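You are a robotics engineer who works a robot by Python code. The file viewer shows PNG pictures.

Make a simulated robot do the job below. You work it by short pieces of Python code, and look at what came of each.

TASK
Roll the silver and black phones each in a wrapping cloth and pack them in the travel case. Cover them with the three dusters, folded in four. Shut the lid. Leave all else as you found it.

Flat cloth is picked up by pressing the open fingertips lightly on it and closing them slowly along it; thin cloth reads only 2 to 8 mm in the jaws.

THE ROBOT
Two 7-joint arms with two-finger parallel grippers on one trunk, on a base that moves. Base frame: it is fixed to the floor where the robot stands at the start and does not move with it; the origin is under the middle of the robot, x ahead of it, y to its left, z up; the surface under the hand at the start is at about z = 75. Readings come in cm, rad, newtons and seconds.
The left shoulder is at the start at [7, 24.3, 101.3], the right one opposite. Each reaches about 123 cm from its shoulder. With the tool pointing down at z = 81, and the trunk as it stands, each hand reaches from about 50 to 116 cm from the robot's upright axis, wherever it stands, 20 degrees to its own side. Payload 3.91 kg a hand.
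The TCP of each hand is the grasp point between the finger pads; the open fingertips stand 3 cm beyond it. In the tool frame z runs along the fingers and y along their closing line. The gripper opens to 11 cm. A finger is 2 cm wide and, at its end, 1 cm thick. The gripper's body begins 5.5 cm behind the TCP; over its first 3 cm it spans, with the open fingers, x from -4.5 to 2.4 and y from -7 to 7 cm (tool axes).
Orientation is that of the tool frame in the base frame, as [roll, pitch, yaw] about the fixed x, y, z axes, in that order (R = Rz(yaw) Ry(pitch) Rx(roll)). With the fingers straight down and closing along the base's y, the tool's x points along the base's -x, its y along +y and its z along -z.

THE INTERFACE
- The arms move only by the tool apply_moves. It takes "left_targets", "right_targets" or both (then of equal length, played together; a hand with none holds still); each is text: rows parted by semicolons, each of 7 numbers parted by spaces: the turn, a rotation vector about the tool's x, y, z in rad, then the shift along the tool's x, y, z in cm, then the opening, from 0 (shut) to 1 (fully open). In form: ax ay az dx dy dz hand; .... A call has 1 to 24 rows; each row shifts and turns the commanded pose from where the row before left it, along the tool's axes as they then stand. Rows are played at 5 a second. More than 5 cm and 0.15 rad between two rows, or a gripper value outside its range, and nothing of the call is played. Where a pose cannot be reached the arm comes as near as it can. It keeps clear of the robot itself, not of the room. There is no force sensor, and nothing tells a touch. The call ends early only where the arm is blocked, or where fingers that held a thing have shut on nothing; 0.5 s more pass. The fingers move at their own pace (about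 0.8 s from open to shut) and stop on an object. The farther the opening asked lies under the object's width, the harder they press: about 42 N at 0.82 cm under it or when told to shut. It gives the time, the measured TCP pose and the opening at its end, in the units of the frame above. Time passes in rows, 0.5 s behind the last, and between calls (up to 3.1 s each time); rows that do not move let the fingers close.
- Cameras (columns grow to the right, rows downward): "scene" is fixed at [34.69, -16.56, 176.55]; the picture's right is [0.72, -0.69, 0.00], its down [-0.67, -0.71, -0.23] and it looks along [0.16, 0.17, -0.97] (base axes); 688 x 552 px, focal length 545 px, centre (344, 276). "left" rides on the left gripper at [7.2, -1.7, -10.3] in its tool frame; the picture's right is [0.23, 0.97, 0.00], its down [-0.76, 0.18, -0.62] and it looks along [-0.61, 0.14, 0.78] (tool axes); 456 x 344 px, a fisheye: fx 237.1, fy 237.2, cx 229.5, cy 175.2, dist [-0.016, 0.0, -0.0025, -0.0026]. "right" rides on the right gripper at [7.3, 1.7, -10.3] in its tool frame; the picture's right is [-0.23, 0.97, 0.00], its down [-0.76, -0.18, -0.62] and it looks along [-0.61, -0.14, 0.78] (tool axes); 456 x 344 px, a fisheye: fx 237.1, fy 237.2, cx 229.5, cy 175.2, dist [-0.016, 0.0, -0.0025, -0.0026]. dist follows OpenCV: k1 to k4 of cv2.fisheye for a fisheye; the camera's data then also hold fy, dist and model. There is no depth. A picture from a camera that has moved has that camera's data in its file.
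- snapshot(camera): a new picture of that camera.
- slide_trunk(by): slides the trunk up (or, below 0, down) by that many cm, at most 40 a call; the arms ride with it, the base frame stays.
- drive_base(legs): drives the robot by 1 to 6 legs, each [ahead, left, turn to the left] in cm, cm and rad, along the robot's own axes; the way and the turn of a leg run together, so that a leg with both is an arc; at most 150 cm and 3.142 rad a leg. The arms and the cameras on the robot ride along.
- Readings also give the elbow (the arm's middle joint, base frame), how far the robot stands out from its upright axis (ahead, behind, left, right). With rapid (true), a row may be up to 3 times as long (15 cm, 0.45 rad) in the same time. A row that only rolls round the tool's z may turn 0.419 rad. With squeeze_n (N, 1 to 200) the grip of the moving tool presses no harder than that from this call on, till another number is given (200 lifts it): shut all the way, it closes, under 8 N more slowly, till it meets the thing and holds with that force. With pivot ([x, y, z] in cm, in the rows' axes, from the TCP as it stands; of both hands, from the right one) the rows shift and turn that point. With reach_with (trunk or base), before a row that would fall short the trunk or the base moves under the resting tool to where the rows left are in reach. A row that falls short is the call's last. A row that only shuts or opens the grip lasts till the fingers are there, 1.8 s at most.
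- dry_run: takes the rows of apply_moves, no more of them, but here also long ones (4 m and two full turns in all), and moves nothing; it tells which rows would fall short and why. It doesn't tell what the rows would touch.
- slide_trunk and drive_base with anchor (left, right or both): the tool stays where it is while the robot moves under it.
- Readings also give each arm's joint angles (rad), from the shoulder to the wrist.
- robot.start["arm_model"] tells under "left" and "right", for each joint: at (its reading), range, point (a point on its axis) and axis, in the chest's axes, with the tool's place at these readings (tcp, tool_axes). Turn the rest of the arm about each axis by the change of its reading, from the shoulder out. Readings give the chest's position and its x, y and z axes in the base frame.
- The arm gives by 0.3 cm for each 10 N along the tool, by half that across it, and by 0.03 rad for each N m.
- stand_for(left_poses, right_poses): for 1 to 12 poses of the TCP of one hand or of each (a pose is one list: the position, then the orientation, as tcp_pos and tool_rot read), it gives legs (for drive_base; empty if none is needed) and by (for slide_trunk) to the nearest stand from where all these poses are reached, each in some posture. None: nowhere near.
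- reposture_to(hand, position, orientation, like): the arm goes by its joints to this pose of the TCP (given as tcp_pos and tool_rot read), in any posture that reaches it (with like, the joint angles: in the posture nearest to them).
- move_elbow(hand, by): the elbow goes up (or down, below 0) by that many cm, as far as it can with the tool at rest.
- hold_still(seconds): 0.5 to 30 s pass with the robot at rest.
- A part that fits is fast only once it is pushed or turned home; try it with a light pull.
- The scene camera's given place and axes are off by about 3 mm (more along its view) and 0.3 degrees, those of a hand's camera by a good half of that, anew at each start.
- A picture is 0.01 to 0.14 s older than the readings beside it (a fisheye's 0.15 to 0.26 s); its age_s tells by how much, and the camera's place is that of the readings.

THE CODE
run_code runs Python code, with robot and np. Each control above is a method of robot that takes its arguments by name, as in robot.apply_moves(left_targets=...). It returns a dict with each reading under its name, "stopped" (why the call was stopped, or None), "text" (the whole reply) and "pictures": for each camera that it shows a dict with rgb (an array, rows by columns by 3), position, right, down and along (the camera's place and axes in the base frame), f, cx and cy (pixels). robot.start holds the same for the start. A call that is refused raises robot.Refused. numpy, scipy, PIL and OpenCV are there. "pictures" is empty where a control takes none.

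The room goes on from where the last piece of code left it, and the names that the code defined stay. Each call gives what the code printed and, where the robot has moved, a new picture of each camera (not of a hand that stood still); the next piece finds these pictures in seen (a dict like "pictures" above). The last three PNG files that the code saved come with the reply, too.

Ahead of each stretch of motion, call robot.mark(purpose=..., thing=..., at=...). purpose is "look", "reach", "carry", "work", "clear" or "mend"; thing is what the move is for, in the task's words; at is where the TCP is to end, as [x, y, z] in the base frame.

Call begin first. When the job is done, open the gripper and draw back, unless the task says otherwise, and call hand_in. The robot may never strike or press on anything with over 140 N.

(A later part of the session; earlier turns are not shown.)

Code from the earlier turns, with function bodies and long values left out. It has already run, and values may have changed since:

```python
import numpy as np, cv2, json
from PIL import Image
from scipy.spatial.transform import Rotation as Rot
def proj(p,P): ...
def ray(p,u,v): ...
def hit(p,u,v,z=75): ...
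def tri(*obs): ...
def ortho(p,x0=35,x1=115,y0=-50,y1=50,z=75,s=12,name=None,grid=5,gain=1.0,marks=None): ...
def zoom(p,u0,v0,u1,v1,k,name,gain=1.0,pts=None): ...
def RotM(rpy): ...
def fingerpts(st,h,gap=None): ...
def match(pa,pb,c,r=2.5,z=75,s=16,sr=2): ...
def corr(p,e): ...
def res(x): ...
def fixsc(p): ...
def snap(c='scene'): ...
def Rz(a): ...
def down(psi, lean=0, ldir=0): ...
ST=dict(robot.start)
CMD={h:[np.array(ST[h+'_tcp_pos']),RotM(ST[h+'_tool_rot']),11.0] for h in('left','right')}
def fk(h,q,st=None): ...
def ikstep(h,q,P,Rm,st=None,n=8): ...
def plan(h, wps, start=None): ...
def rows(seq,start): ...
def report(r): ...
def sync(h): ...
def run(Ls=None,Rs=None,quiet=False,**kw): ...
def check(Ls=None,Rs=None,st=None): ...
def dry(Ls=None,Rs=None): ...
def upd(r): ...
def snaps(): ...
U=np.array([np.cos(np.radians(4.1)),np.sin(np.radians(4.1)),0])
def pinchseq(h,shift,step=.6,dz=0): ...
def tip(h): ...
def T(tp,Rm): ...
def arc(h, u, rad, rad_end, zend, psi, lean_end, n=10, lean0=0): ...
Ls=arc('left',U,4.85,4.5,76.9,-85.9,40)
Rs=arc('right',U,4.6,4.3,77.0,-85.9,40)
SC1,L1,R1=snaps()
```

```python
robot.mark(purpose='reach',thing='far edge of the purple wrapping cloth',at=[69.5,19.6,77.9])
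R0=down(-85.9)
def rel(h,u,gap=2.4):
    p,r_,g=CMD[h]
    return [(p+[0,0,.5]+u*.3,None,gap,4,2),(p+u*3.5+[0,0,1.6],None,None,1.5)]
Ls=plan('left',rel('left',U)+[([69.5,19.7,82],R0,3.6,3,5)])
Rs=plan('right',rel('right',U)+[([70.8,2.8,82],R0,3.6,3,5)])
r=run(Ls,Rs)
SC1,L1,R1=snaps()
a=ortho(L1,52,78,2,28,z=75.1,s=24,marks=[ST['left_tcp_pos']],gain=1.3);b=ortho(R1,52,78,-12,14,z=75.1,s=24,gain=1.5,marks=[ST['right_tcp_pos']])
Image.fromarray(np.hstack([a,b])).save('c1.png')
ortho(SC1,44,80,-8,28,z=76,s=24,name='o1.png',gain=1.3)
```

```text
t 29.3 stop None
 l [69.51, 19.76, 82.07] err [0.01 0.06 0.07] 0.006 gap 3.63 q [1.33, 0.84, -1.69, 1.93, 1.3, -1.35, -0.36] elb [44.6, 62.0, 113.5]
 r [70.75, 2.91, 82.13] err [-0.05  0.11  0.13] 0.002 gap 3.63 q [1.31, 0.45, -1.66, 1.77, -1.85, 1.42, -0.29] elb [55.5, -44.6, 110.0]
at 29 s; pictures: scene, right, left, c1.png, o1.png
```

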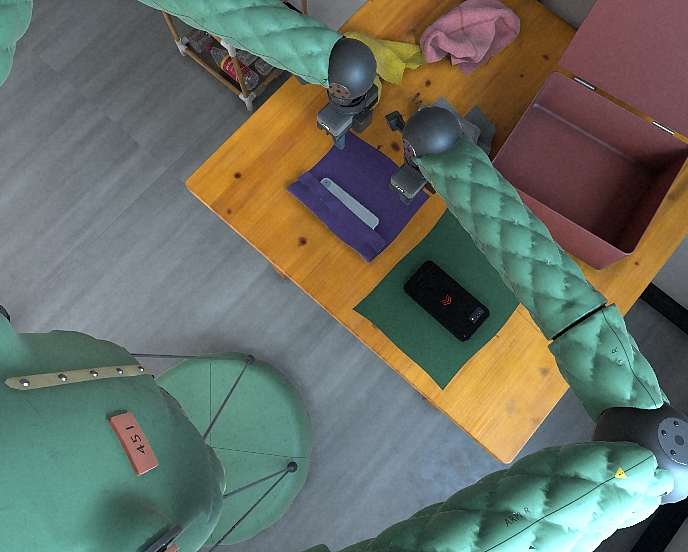

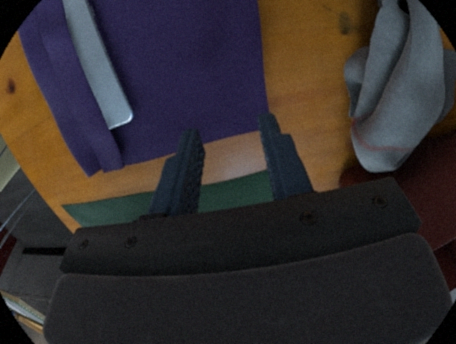

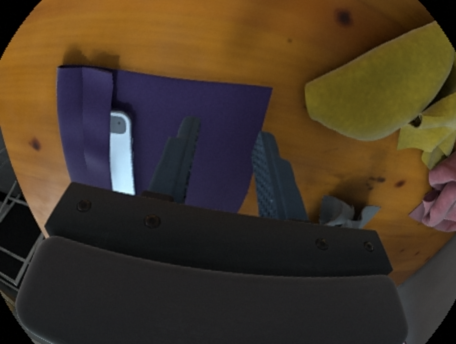

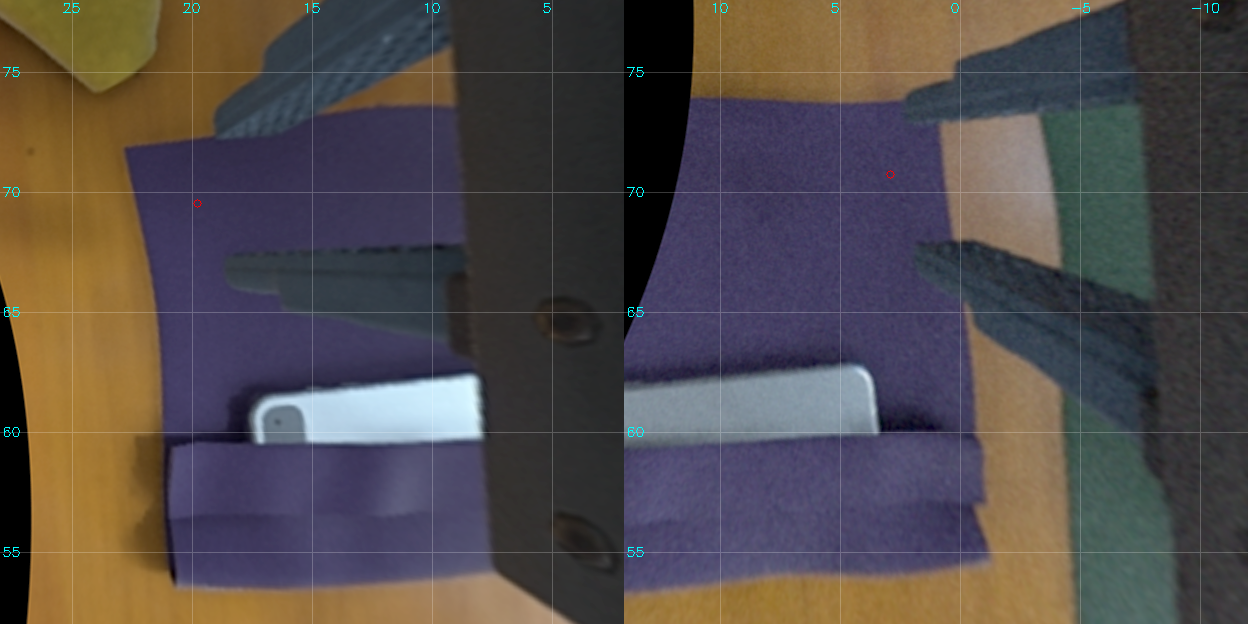

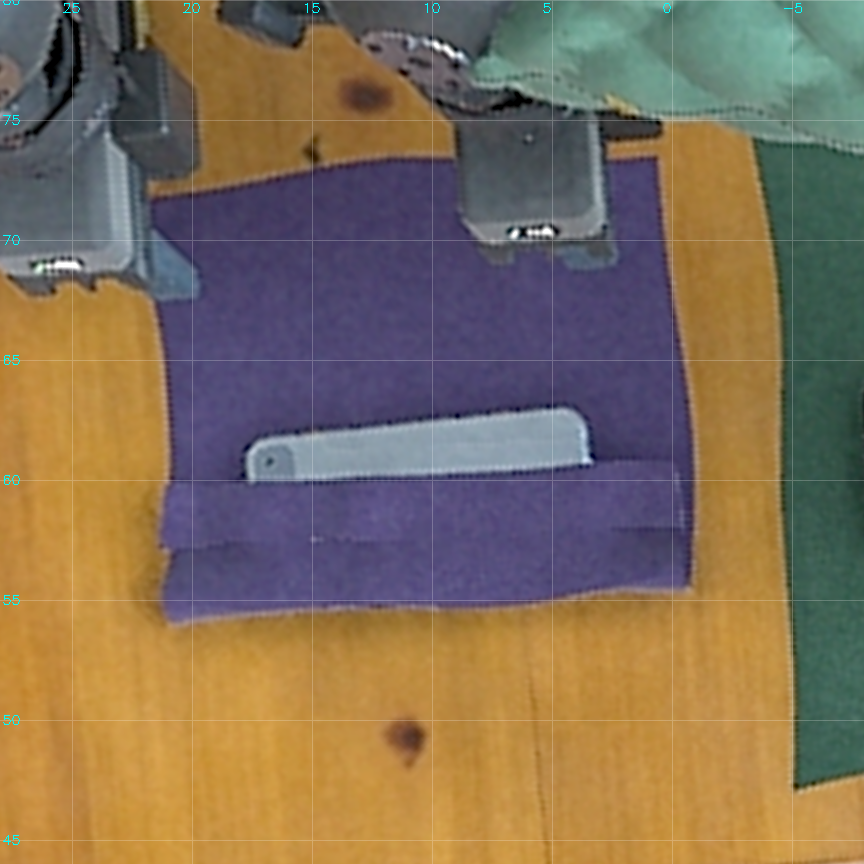

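```python
from scipy.spatial import cKDTree
def box(a,b,d=1.0):
    g=np.meshgrid(*[np.linspace(x,y,max(2,int(np.ceil((y-x)/d))+1)) for x,y in zip(a,b)]);return np.stack([x.ravel() for x in g],1)
_s=np.random.default_rng(0).normal(size=(300,3));_s/=np.linalg.norm(_s,axis=1)[:,None]
def handpts(h,P,Rm,g):
    g=max(g,.3);w=max(5.6,g/2+1.6);sy=-1 if h=='left' else 1
    an=np.linspace(0,2*np.pi,24)
    pts=[box([-1,g/2,1],[1,g/2+1,3]),box([-1,-g/2-1,1],[1,-g/2,3]),box([-1,g/2,-5.5],[1,g/2+1.6,1]),box([-1,-g/2-1.6,-5.5],[1,-g/2,1]),box([-4.5,-w,-11],[2.4,w,-5.5],1.3),
         box([6.2,sy*1.9-2,-13.5],[10,sy*1.9+2,-9.2],1.3),box([3,sy*.5-1,-15],[7,sy*.5+1,-13]),_s*5.6+[0,0,-19]]
    pts+=[np.stack([4.4*np.cos(an),4.4*np.sin(an),np.full(24,z)],1) for z in(-11,-12.5,-14)]
    return np.vstack(pts)@Rm.T+P
def clear(Ls,Rs):
    Ls=Ls or [CMD['left']];Rs=Rs or [CMD['right']];n=max(len(Ls),len(Rs));o=[];zl=[]
    for i in range(n):
        a=handpts('left',*Ls[min(i,len(Ls)-1)]);b=handpts('right',*Rs[min(i,len(Rs)-1)])
        o.append(cKDTree(a).query(b)[0].min());zl.append((a[:,2].min(),b[:,2].min()))
    print('hand-hand',np.round(min(o),1),'at',int(np.argmin(o)),'of',n,'min z',np.min(zl,0).round(2))
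robot.mark(purpose='mend',thing='smooth the turned-back hem of the purple wrapping cloth',at=[63.4,10.7,79.1])
R4=down(4.1)
Rs=plan('right',[([71,-5,82],down(-50),3,4,4),([71.5,-5,82],R4,2.6,4,7)])
Ls=plan('left',[([57.6,10.3,81],R4,8.5,4,11),([57.6,10.3,79.6],None,None,2)])
clear(Ls,Rs);check(Ls,Rs)
r=run(Ls,Rs)
L1=snap('left');a=ortho(L1,50,70,-3,24,z=76.2,s=32,marks=[ST['left_tcp_pos']],gain=1.4,name='c1.png')
```

```text
hand-hand 3.2 at 7 of 12 min z [76.6 79. ]
left 12 margin [1.66 1.15 0.88 0.39 1.57 0.52 1.53] end [ 1.13  0.75 -1.59  2.11  1.13 -1.47  1.46] elbow [ 45.  58. 105.]
right 12 margin [1.57 0.88 0.79 0.7  1.02 0.6  1.06] end [ 1.4   0.57 -1.78  1.8  -1.78  1.31 -1.94] elbow [ 54. -50. 115.]
t 32.7 stop None
 l [57.49, 10.35, 79.77] err [-0.11  0.05  0.17] 0.003 gap 8.47 q [1.13, 0.76, -1.59, 2.13, 1.13, -1.48, 1.47] elb [45.0, 58.6, 105.6]
 r [71.45, -5.02, 81.99] err [-0.05 -0.02 -0.01] 0.003 gap 2.75 q [1.4, 0.57, -1.78, 1.82, -1.79, 1.32, -1.92] elb [53.7, -50.4, 114.8]
at 33 s; pictures: scene, right, left, c1.png
```

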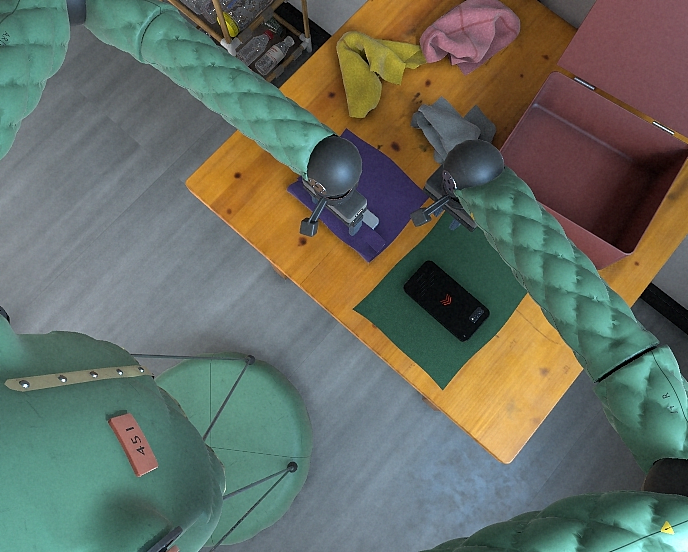

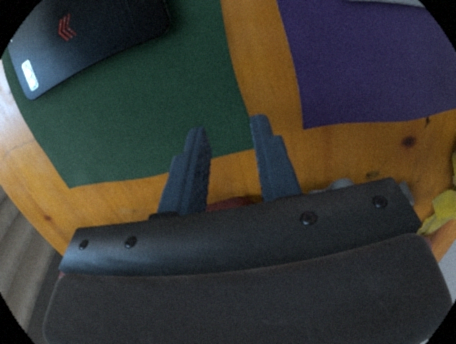

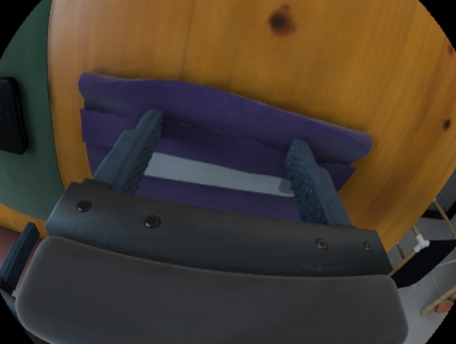

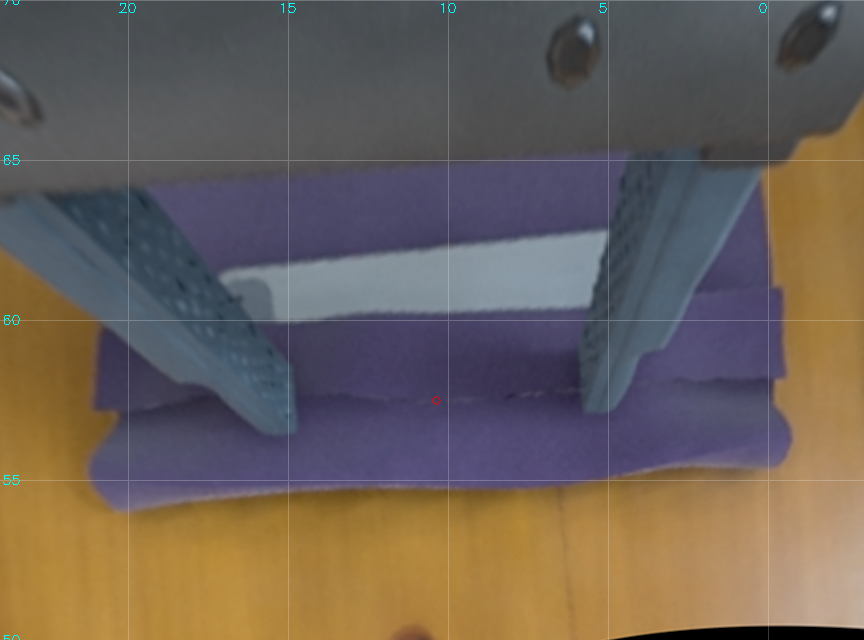

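```python
r=run(plan('left',[([58.5,10.4,79.2],None,None,1),([58.5,10.4,78.95],None,None,1)]))
r=run(plan('left',[(CMD['left'][0]+U*2.5,None,None,.8)]))
L1=snap('left');a=ortho(L1,50,70,-3,24,z=76.2,s=32,marks=[ST['left_tcp_pos']],gain=1.4,name='c1.png')
```

```text
t 33.4 stop None
 l [58.38, 10.41, 79.13] err [-0.12  0.01  0.18] 0.005 gap 8.47 q [1.13, 0.75, -1.59, 2.11, 1.12, -1.47, 1.46] elb [45.0, 58.4, 105.4]
 r [71.46, -5.02, 82.0] err [-0.04 -0.02  0.  ] 0.003 gap 2.75 q [1.4, 0.57, -1.78, 1.82, -1.79, 1.32, -1.92] elb [53.7, -50.4, 114.8]
t 34.8 stop None
 l [60.88, 10.61, 79.13] err [-0.11  0.03  0.18] 0.005 gap 8.47 q [1.15, 0.74, -1.59, 2.06, 1.15, -1.45, 1.42] elb [45.7, 58.0, 106.0]
 r [71.46, -5.03, 82.01] err [-0.04 -0.03  0.01] 0.003 gap 2.75 q [1.41, 0.57, -1.78, 1.82, -1.79, 1.32, -1.92] elb [53.7, -50.4, 114.7]
at 35 s; pictures: scene, left, c1.png
```

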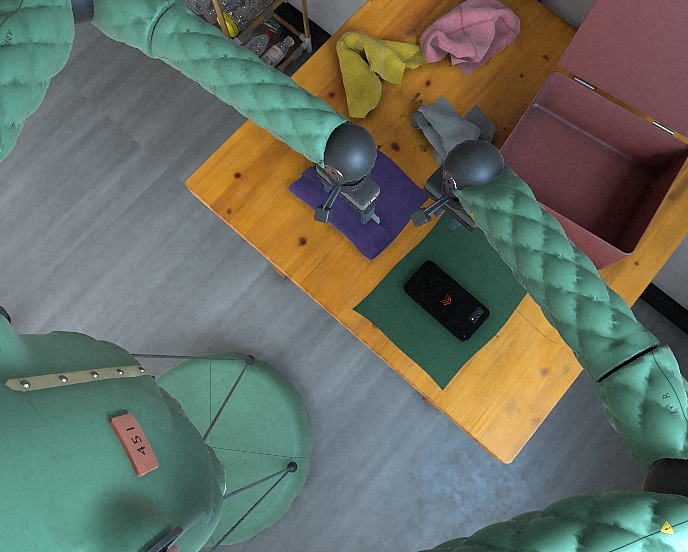

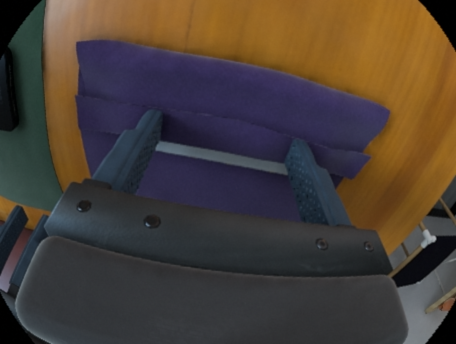

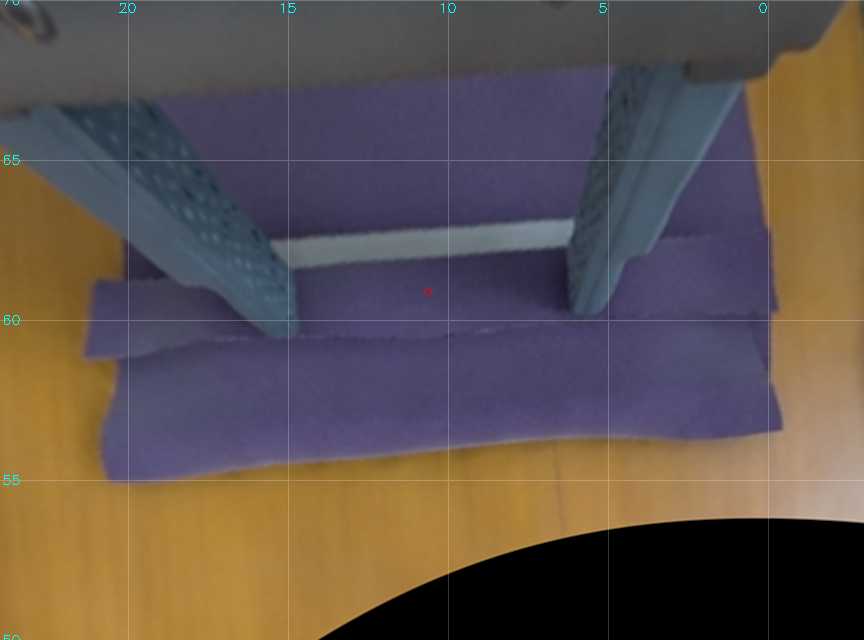

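```python
r=run(plan('left',[(CMD['left'][0]+U*2.2+[0,0,.05],None,None,.8)]))
L1=snap('left');a=ortho(L1,50,70,-3,24,z=76.2,s=32,marks=[ST['left_tcp_pos']],gain=1.4,name='c1.png')
ortho(snap(),44,80,-8,28,z=76,s=24,name='o1.png',gain=1.3)
```

```text
t 35.8 stop None
 l [63.08, 10.79, 79.2] err [-0.11  0.05  0.2 ] 0.005 gap 8.47 q [1.16, 0.73, -1.58, 2.02, 1.16, -1.45, 1.38] elb [46.1, 57.6, 106.1]
 r [71.46, -5.02, 82.01] err [-0.04 -0.02  0.01] 0.003 gap 2.75 q [1.41, 0.57, -1.78, 1.82, -1.79, 1.32, -1.92] elb [53.7, -50.4, 114.8]
at 36 s; pictures: scene, left, c1.png, o1.png
```

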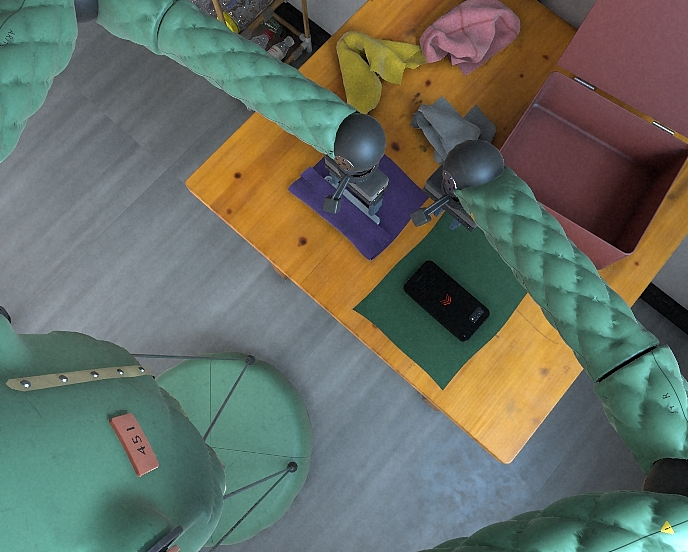

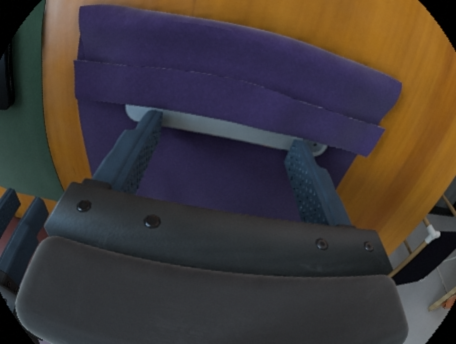

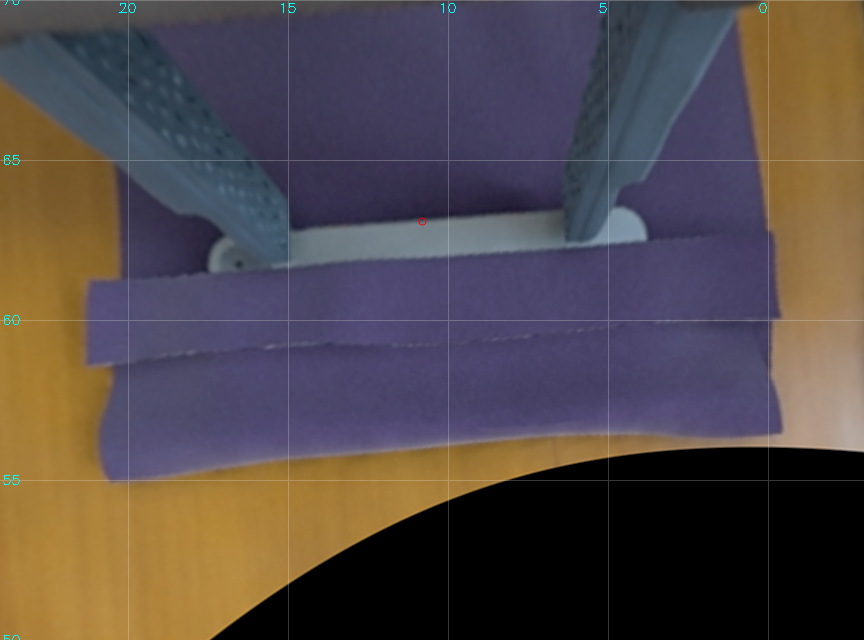

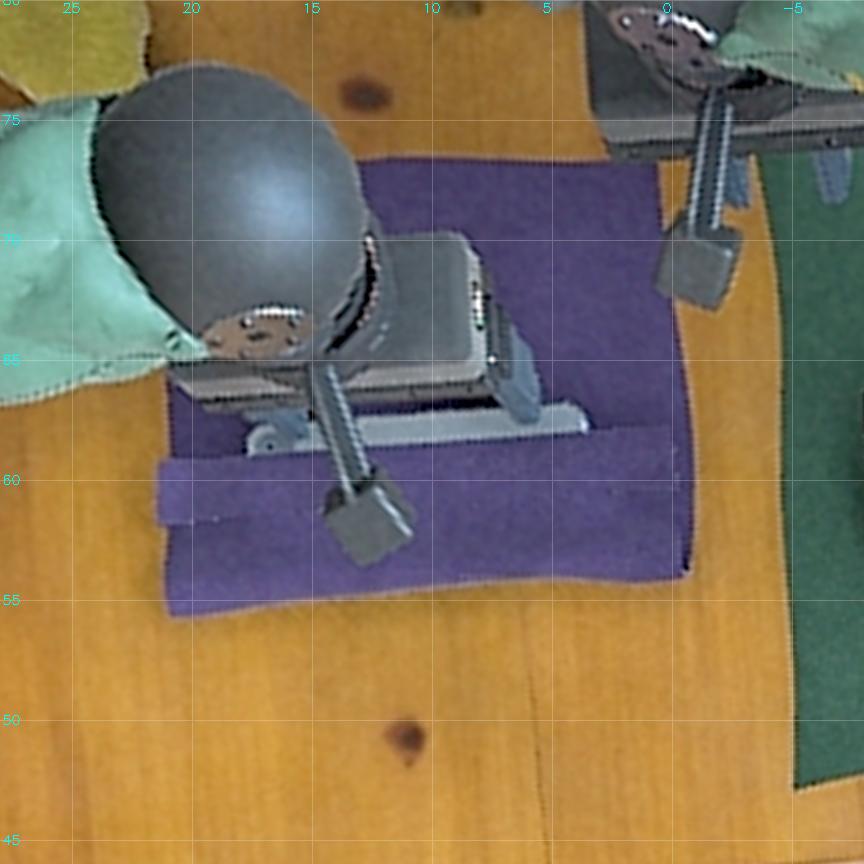

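```python
robot.mark(purpose='reach',thing='far corners of the purple wrapping cloth',at=[72.3,20.5,78.3])
V=np.array([-U[1],U[0],0]);Z=np.array([0,0,1.])
Rl=down(4.1,25,184.1)
def corner_tcp(c,Rm,z):
    # TCP such that the fingertips' lowest edge lies at c (x,y) and height z
    s=-np.sign(Rm[2,0]) if abs(Rm[2,0])>.02 else 0
    return np.array([c[0],c[1],z])-3*Rm[:,2]-s*.95*Rm[:,0]
pl=corner_tcp([71.4,20.4],Rl,75.15);pr=corner_tcp([73.1,2.7],Rl,75.15)
Ls=plan('left',[(CMD['left'][0]+[1.5,2,1.8],None,None,3),(pl+Z*1.8,Rl,2.5,3,4)])
Rs=plan('right',[(None,None,None),(pr+Z*1.8,Rl,2.5,3,4)])
clear(Ls,Rs);check(Ls,Rs)
r=run(Ls,Rs)
SC1,L1,R1=snaps()
def tips(h,g=None):
    d=fingerpts(ST,h,g);return d
a=ortho(L1,62,80,12,30,z=75.1,s=34,marks=tips('left'),gain=1.3);b=ortho(R1,62,80,-6,12,z=75.1,s=34,gain=1.5,marks=tips('right'))
Image.fromarray(np.hstack([a,b])).save('c1.png')
```

```text
hand-hand 4.8 at 4 of 6 min z [76.9  76.93]
left 6 margin [1.77 1.13 1.   0.52 1.22 0.38 1.65] end [ 1.2   0.73 -1.53  1.62  1.64 -1.63  0.96] elbow [ 47.  58. 108.]
right 5 margin [1.57 0.74 0.79 0.72 1.08 0.47 0.87] end [ 1.34  0.34 -1.73  1.43 -1.38  1.54 -2.13] elbow [ 58. -39. 111.]
t 37.5 stop None
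 l [71.6, 20.42, 80.32] err [-0.21 -0.01  0.25] 0.004 gap 4.62 q [1.2, 0.74, -1.51, 1.66, 1.63, -1.63, 0.98] elb [46.4, 58.1, 108.0]
 r [73.38, 2.76, 80.11] err [-0.13  0.03  0.04] 0.003 gap 2.44 q [1.34, 0.35, -1.72, 1.47, -1.4, 1.54, -2.11] elb [57.5, -39.61, 111.0]
at 38 s; pictures: scene, right, left, c1.png
```

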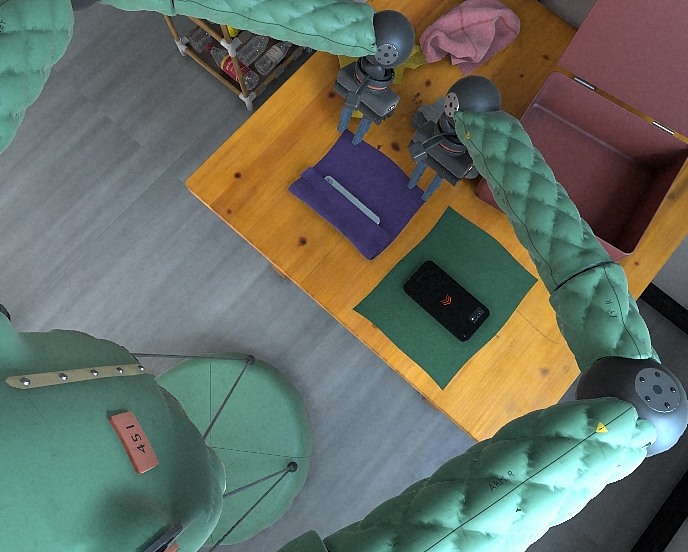

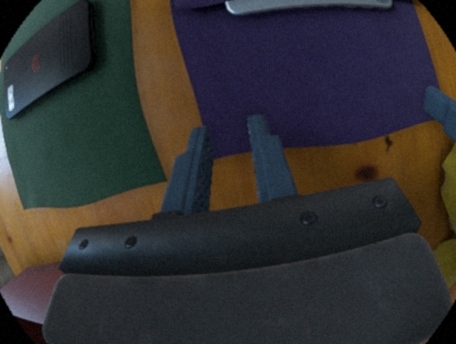

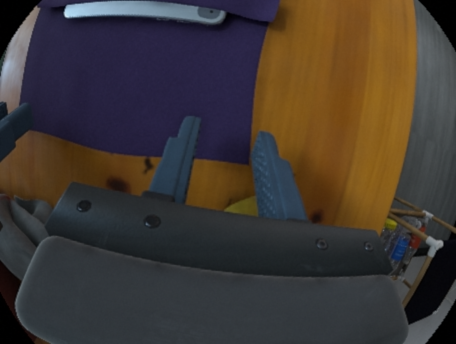

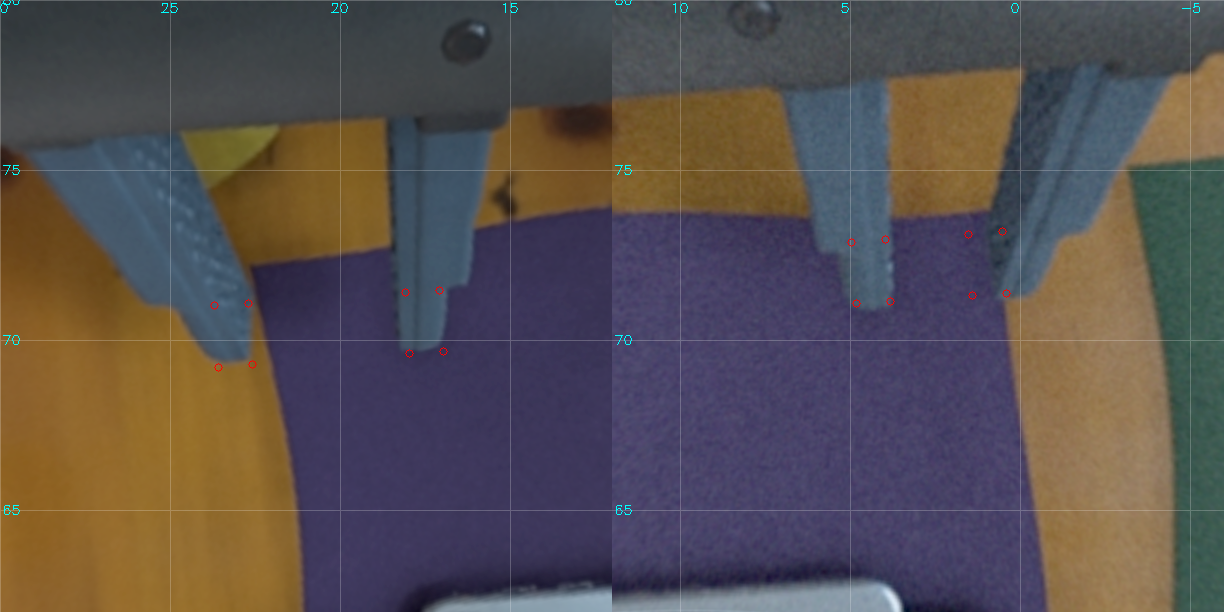

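```python
pl2=pl+[.5,0,-.38];pr2=pr+[.1,0.05,-.2]
Ls=plan('left',[(pl2+Z*.6,None,None,1),(pl2,None,None,.6)]);Rs=plan('right',[(pr2+Z*.6,None,None,1),(pr2,None,None,.6)])
r=run(Ls,Rs)
robot.mark(purpose='work',thing='purple wrapping cloth: pinch the far corners and roll them over the silver phone',at=[55,19,80])
Ls=pinchseq('left',-V*1.1,step=.45);Rs=pinchseq('right',V*1.1,step=.45)
clear(Ls,Rs)
r=run(Ls,Rs,squeeze_n=12)
SC1,L1,R1=snaps()
Image.fromarray(np.hstack([zoom(L1,130,0,330,220,4,None,1.5),zoom(R1,130,0,330,220,4,None,1.5)])).save('c1.png')
```

```text
t 39.0 stop None
 l [72.19, 20.44, 78.3] err [-0.12  0.01  0.41] 0.004 gap 2.51 q [1.18, 0.73, -1.52, 1.62, 1.61, -1.62, 0.96] elb [46.6, 57.4, 107.1]
 r [73.56, 2.78, 78.31] err [-0.05  0.    0.24] 0.008 gap 2.44 q [1.32, 0.35, -1.72, 1.45, -1.41, 1.52, -2.12] elb [57.4, -39.1, 110.1]
hand-hand 4.3 at 3 of 6 min z [74.75 74.93]
t 40.6 stop None
 l [72.36, 19.35, 78.3] err [-0.02  0.02  0.41] 0.007 gap 0.84 q [1.18, 0.71, -1.51, 1.61, 1.62, -1.62, 0.97] elb [47.2, 56.7, 106.8]
 r [73.5, 4.01, 78.29] err [-0.03  0.13  0.22] 0.007 gap 0.0 q [1.32, 0.32, -1.72, 1.43, -1.41, 1.53, -2.12] elb [57.7, -37.9, 109.9]
at 41 s; pictures: scene, right, left, c1.png
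```

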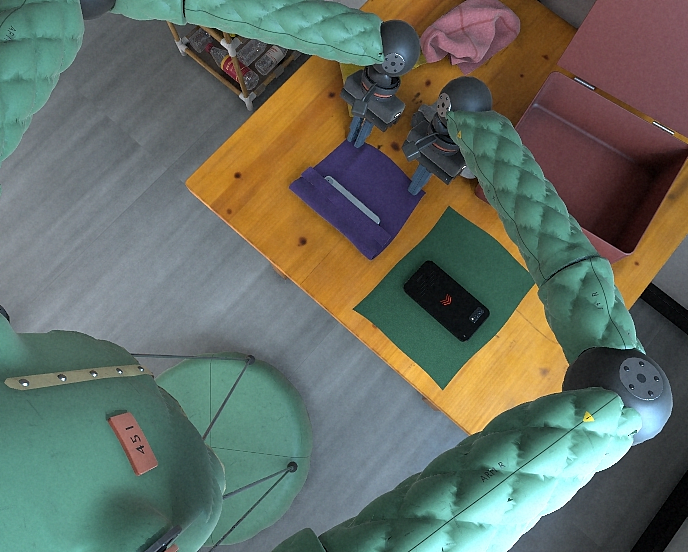

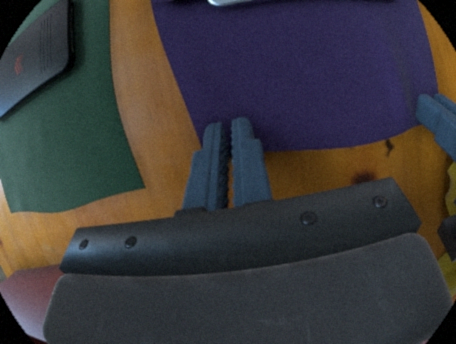

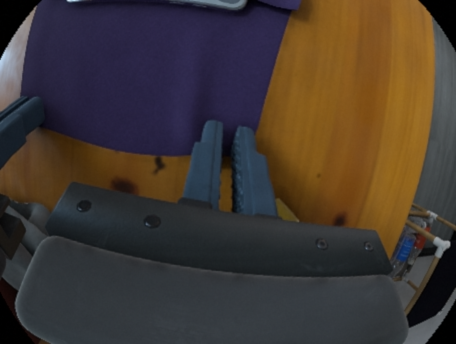

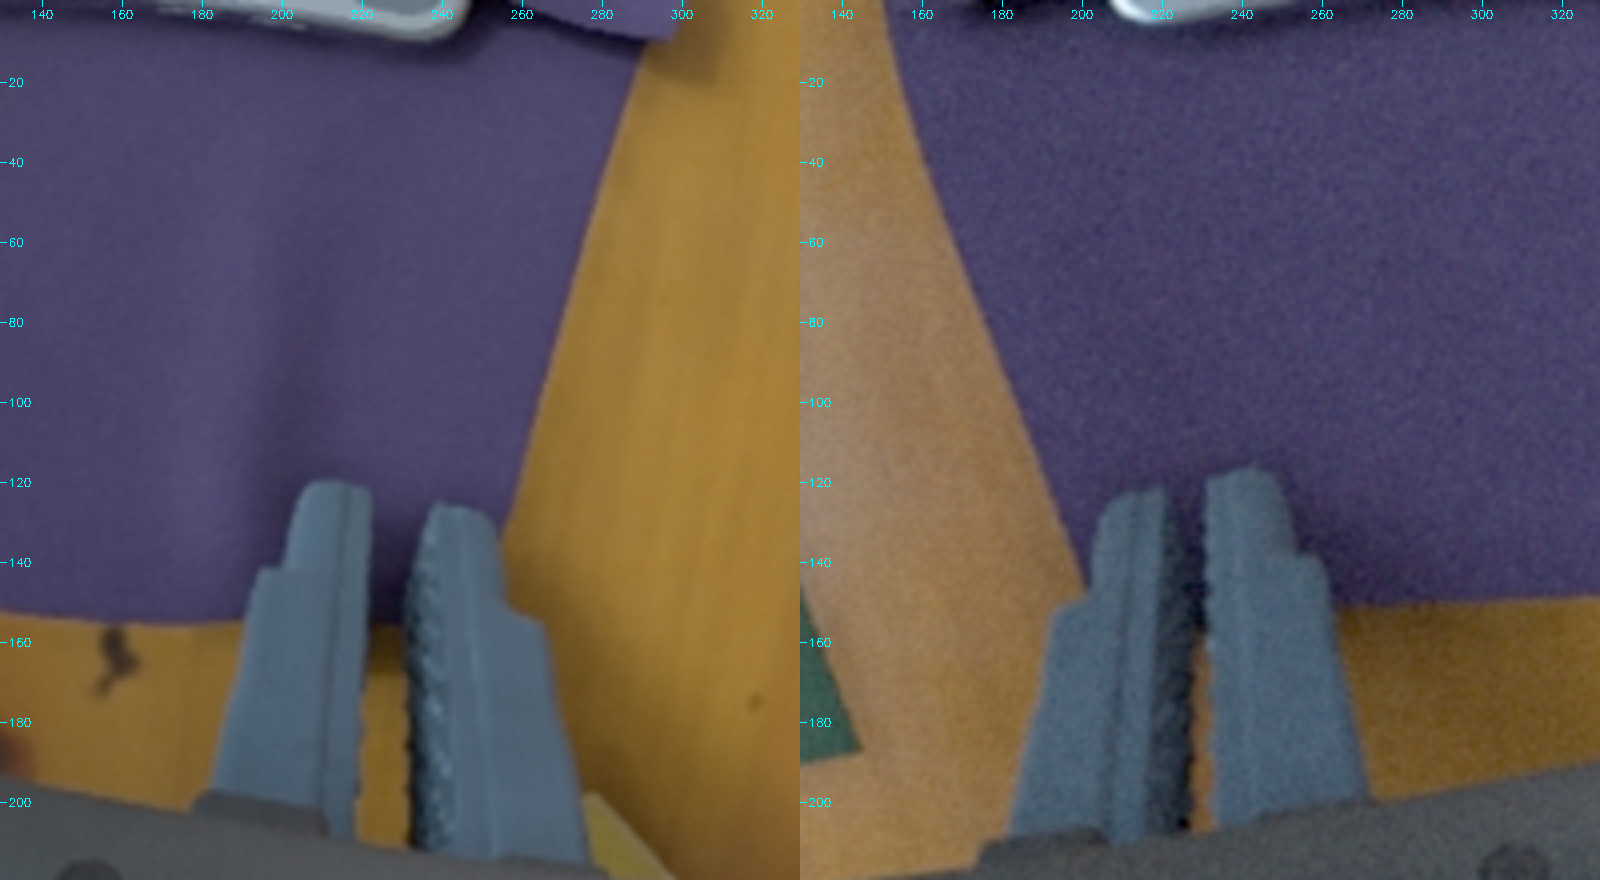

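```python
SC1,L1,R1=snaps()
Image.fromarray(np.hstack([zoom(L1,130,0,330,220,4,None,1.5),zoom(R1,130,0,330,220,4,None,1.5)])).save('c1.png')
a=ortho(L1,60,78,6,24,z=75.1,s=34,gain=1.3);b=ortho(R1,60,78,-3,15,z=75.1,s=34,gain=1.5)
Image.fromarray(np.hstack([a,b])).save('c2.png')
```

```text
at 41 s; pictures: c1.png, c2.png
```

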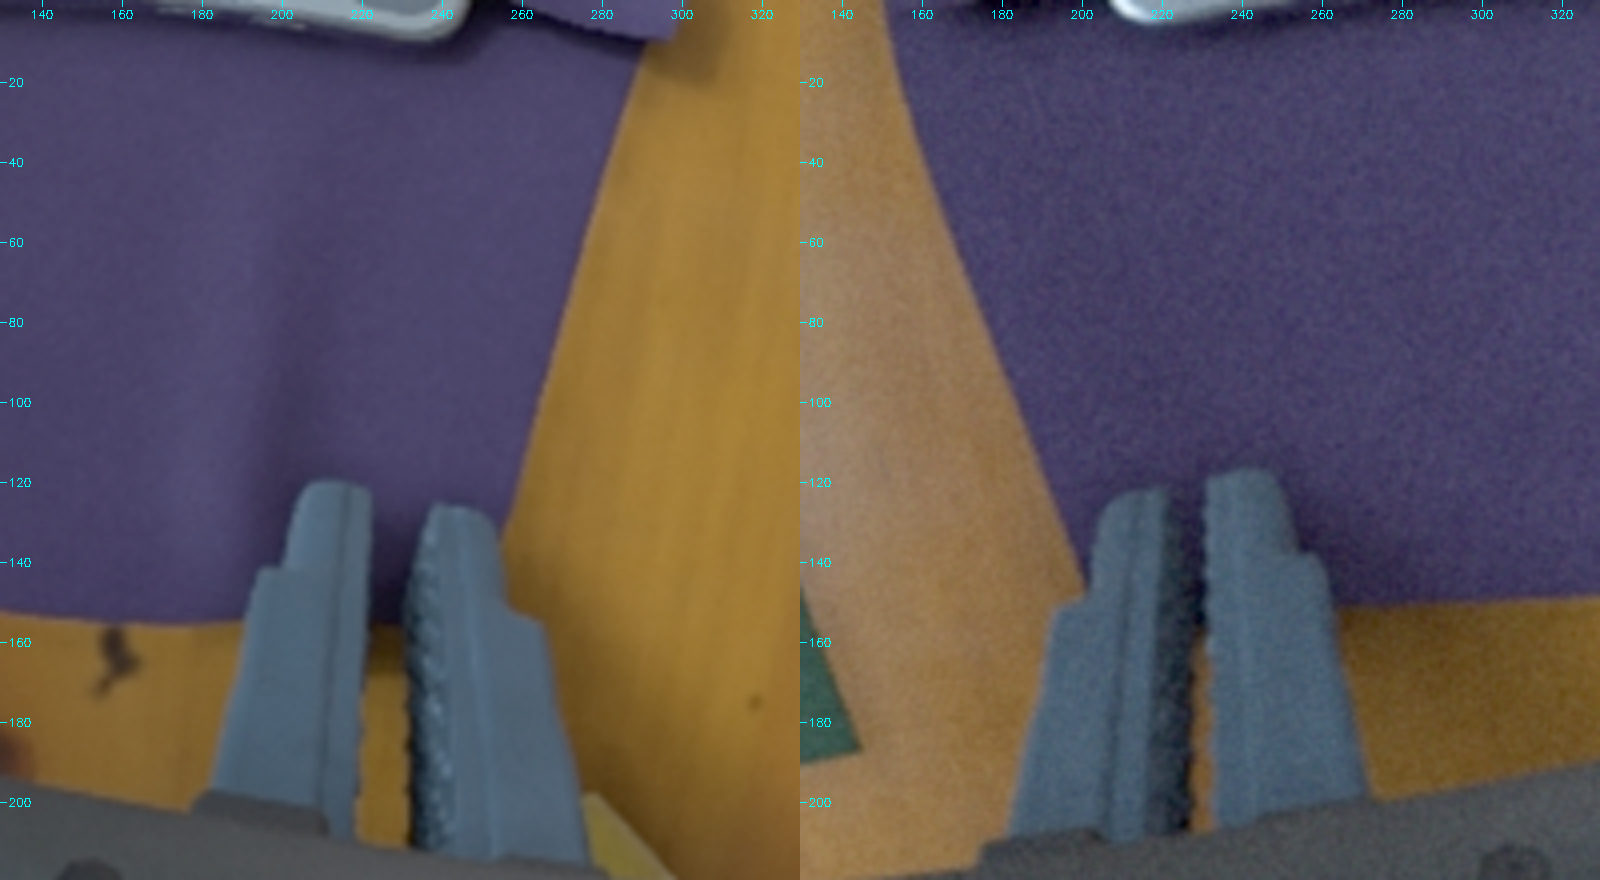

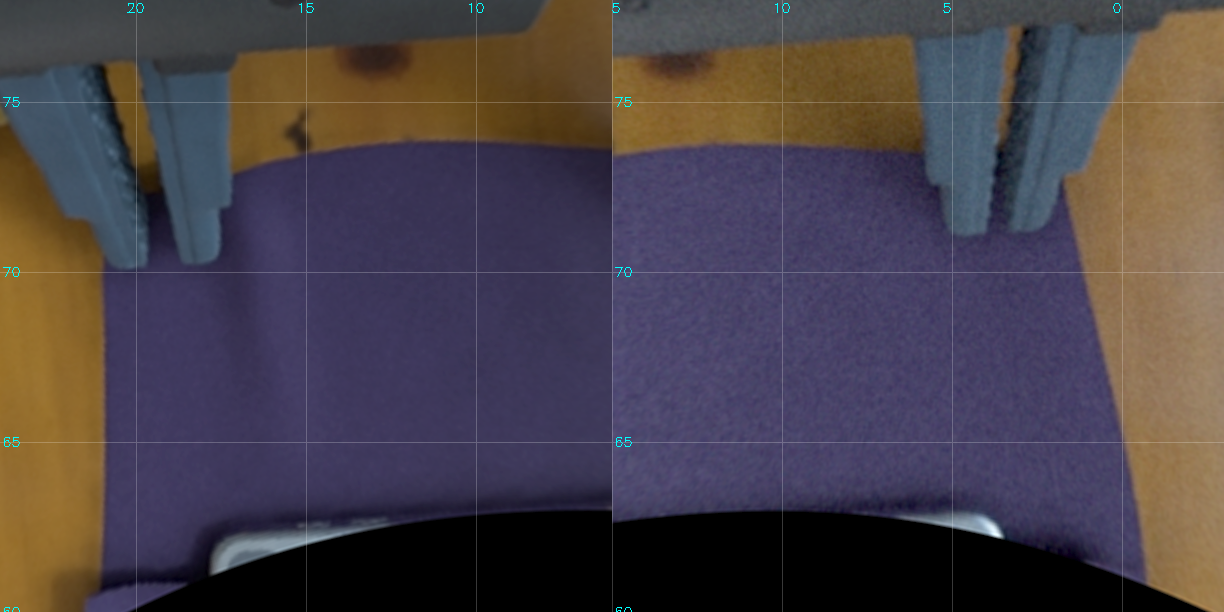

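```python
robot.mark(purpose='mend',thing='regrip the far corners of the purple wrapping cloth',at=[72.3,19.3,78.3])
Ls=plan('left',[(CMD['left'][0]+Z*1.0,None,0),(pl2+[0,-.8,1.5],None,3.9,3,2)])
Rs=plan('right',[(CMD['right'][0]+Z*1.0,None,0),(pr2+[0,.8,1.4],None,3.9,3,2)])
Ls+=Ls[-1:];Rs+=Rs[-1:]
r=run(Ls,Rs,squeeze_n=30)
SC1,L1,R1=snaps()
a=ortho(L1,60,78,9,27,z=75.1,s=34,marks=tips('left'),gain=1.3);b=ortho(R1,60,78,-4,14,z=75.1,s=34,gain=1.5,marks=tips('right'))
Image.fromarray(np.hstack([a,b])).save('c1.png')
```

```text
t 41.7 stop None
 l [72.2, 19.7, 79.57] err [-0.11  0.07  0.18] 0.006 gap 3.87 q [1.2, 0.72, -1.52, 1.64, 1.63, -1.63, 0.98] elb [47.1, 57.3, 107.7]
 r [73.55, 3.56, 79.48] err [-0.06 -0.02  0.01] 0.006 gap 3.89 q [1.34, 0.34, -1.73, 1.45, -1.39, 1.53, -2.11] elb [57.8, -38.6, 110.9]
at 42 s; pictures: scene, right, left, c1.png
```

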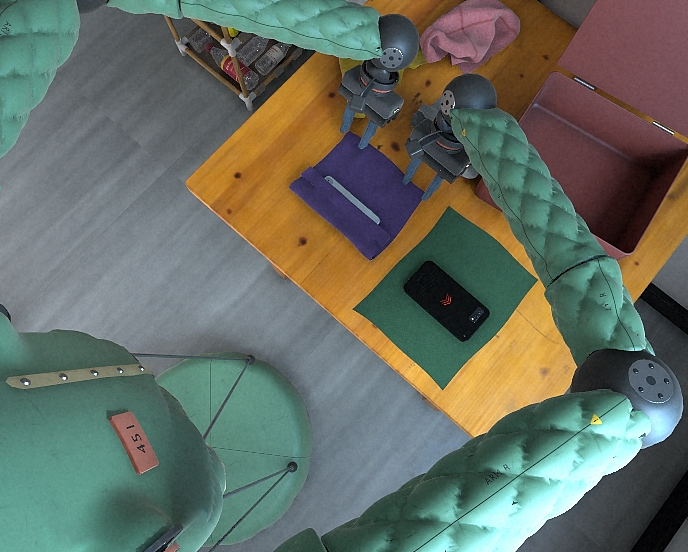

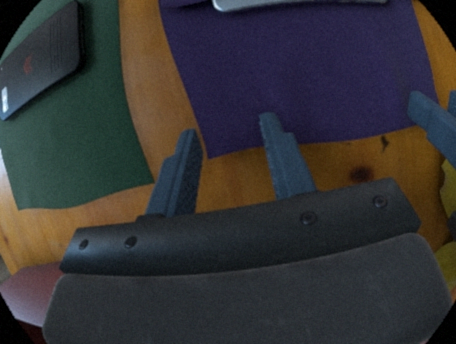

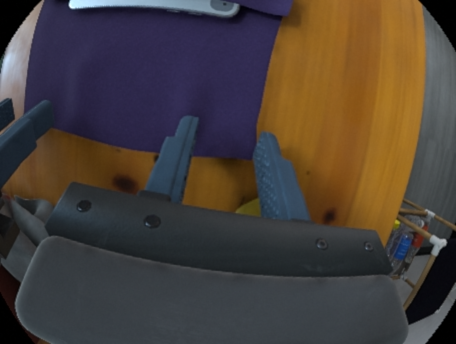

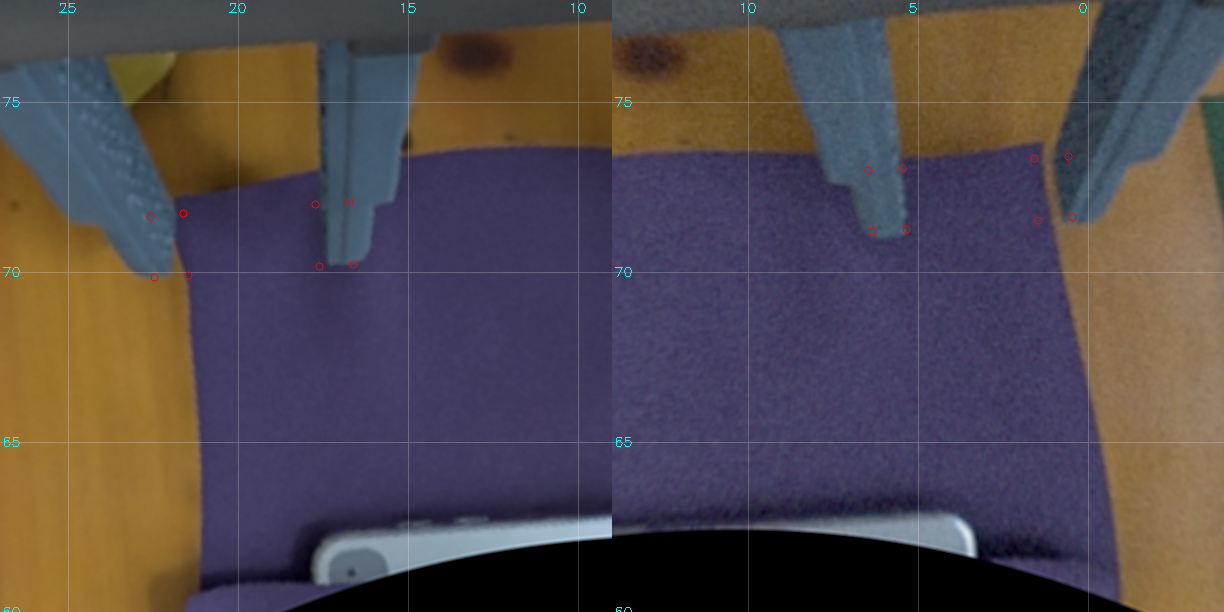

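```python
def pinchseq(h,shift,step=.6,dz=0,start=None):
    p,r_,g=start or CMD[h];gs=[g]+list(np.arange(g-step,1.1,-step))+[0,0]
    o=[]
    for i in range(1,len(gs)):
        f=1-(.5*gs[i-1]+.5*gs[i])/g
        o.append((p+np.array(shift)*f+[0,0,dz],r_,gs[i]))
    return o+o[-1:]
pl3=pl2+[-.1,-1.4,0]
Ls=plan('left',[(pl3+Z*.5,None,None,2),(pl3,None,None,.6),(None,None,None)])
Ls+=pinchseq('left',-V*1.75,start=Ls[-1])
clear(Ls,None)
r=run(Ls,None)
L1=snap('left');R1=snap('right')
Image.fromarray(np.hstack([zoom(L1,130,0,330,220,4,None,1.5),zoom(R1,256,0,456,220,4,None,1.5)])).save('c1.png')
```

```text
hand-hand 2.6 at 8 of 10 min z [74.75 76.33]
t 44.3 stop None
 l [72.3, 17.34, 78.29] err [-0.03  0.06  0.4 ] 0.005 gap 0.24 q [1.18, 0.68, -1.52, 1.61, 1.62, -1.62, 0.99] elb [47.99, 55.5, 106.6]
 r [73.54, 3.58, 79.47] err [-0.07  0.   -0.  ] 0.006 gap 3.89 q [1.34, 0.33, -1.73, 1.45, -1.39, 1.53, -2.11] elb [57.8, -38.5, 110.9]
at 44 s; pictures: scene, left, c1.png
```

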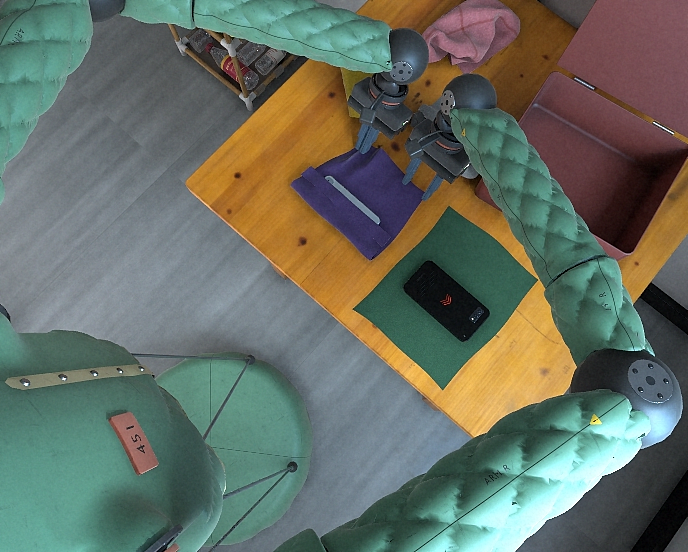

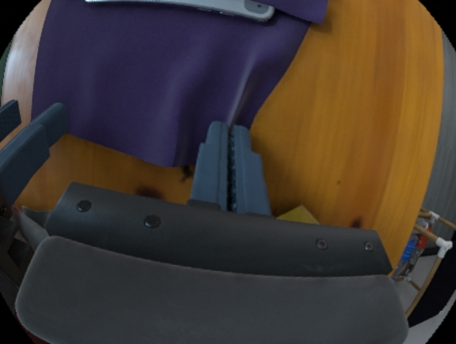

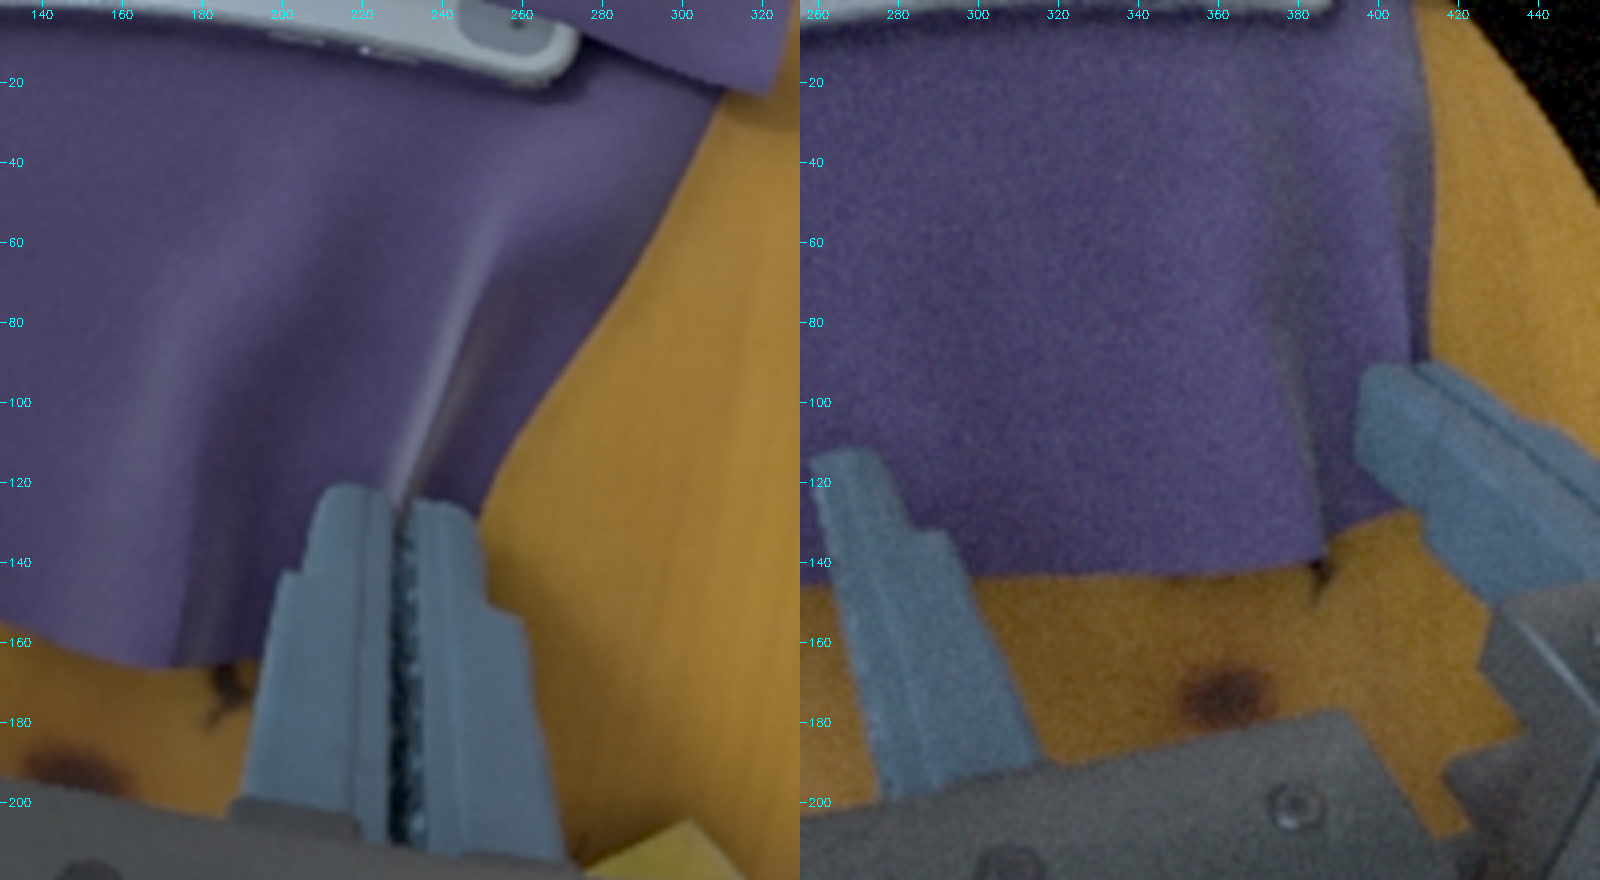

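```python
def rot(ax,deg): return Rot.from_rotvec(np.array(ax,float)*np.radians(deg)).as_matrix()
Rlo=rot(U,-10)@Rl
print(Rlo[:,2])
tl=tip('left')+V*.9+Z*.9
Ls=plan('left',[(T(tl,Rlo),Rlo,0,4,3)])
pr3=pr2+[-.3,1.3,-.03]
Rs=plan('right',[(pr3+Z*.5,None,None,2),(pr3,None,None,.6),(None,None,None)])
Rs+=pinchseq('right',V*1.75,start=Rs[-1])
clear(Ls,Rs)
r=run(Ls,Rs)
SC1,L1,R1=snaps()
Image.fromarray(np.hstack([zoom(L1,0,0,300,220,3,None,1.5),zoom(R1,156,0,456,220,3,None,1.5)])).save('c1.png')
```

```text
[-0.41028452 -0.18719206 -0.89253894]
hand-hand 2.4 at 8 of 10 min z [74.97 74.9 ]
t 46.9 stop None
 l [72.07, 18.65, 78.95] err [-0.16 -0.    0.2 ] 0.008 gap 0.22 q [1.14, 0.74, -1.46, 1.64, 1.68, -1.53, 0.89] elb [45.6, 58.2, 106.0]
 r [73.16, 5.83, 78.3] err [-0.02  0.01  0.26] 0.003 gap 0.22 q [1.33, 0.3, -1.73, 1.42, -1.4, 1.52, -2.1] elb [58.1, -36.7, 109.9]
at 47 s; pictures: scene, right, left, c1.png
```

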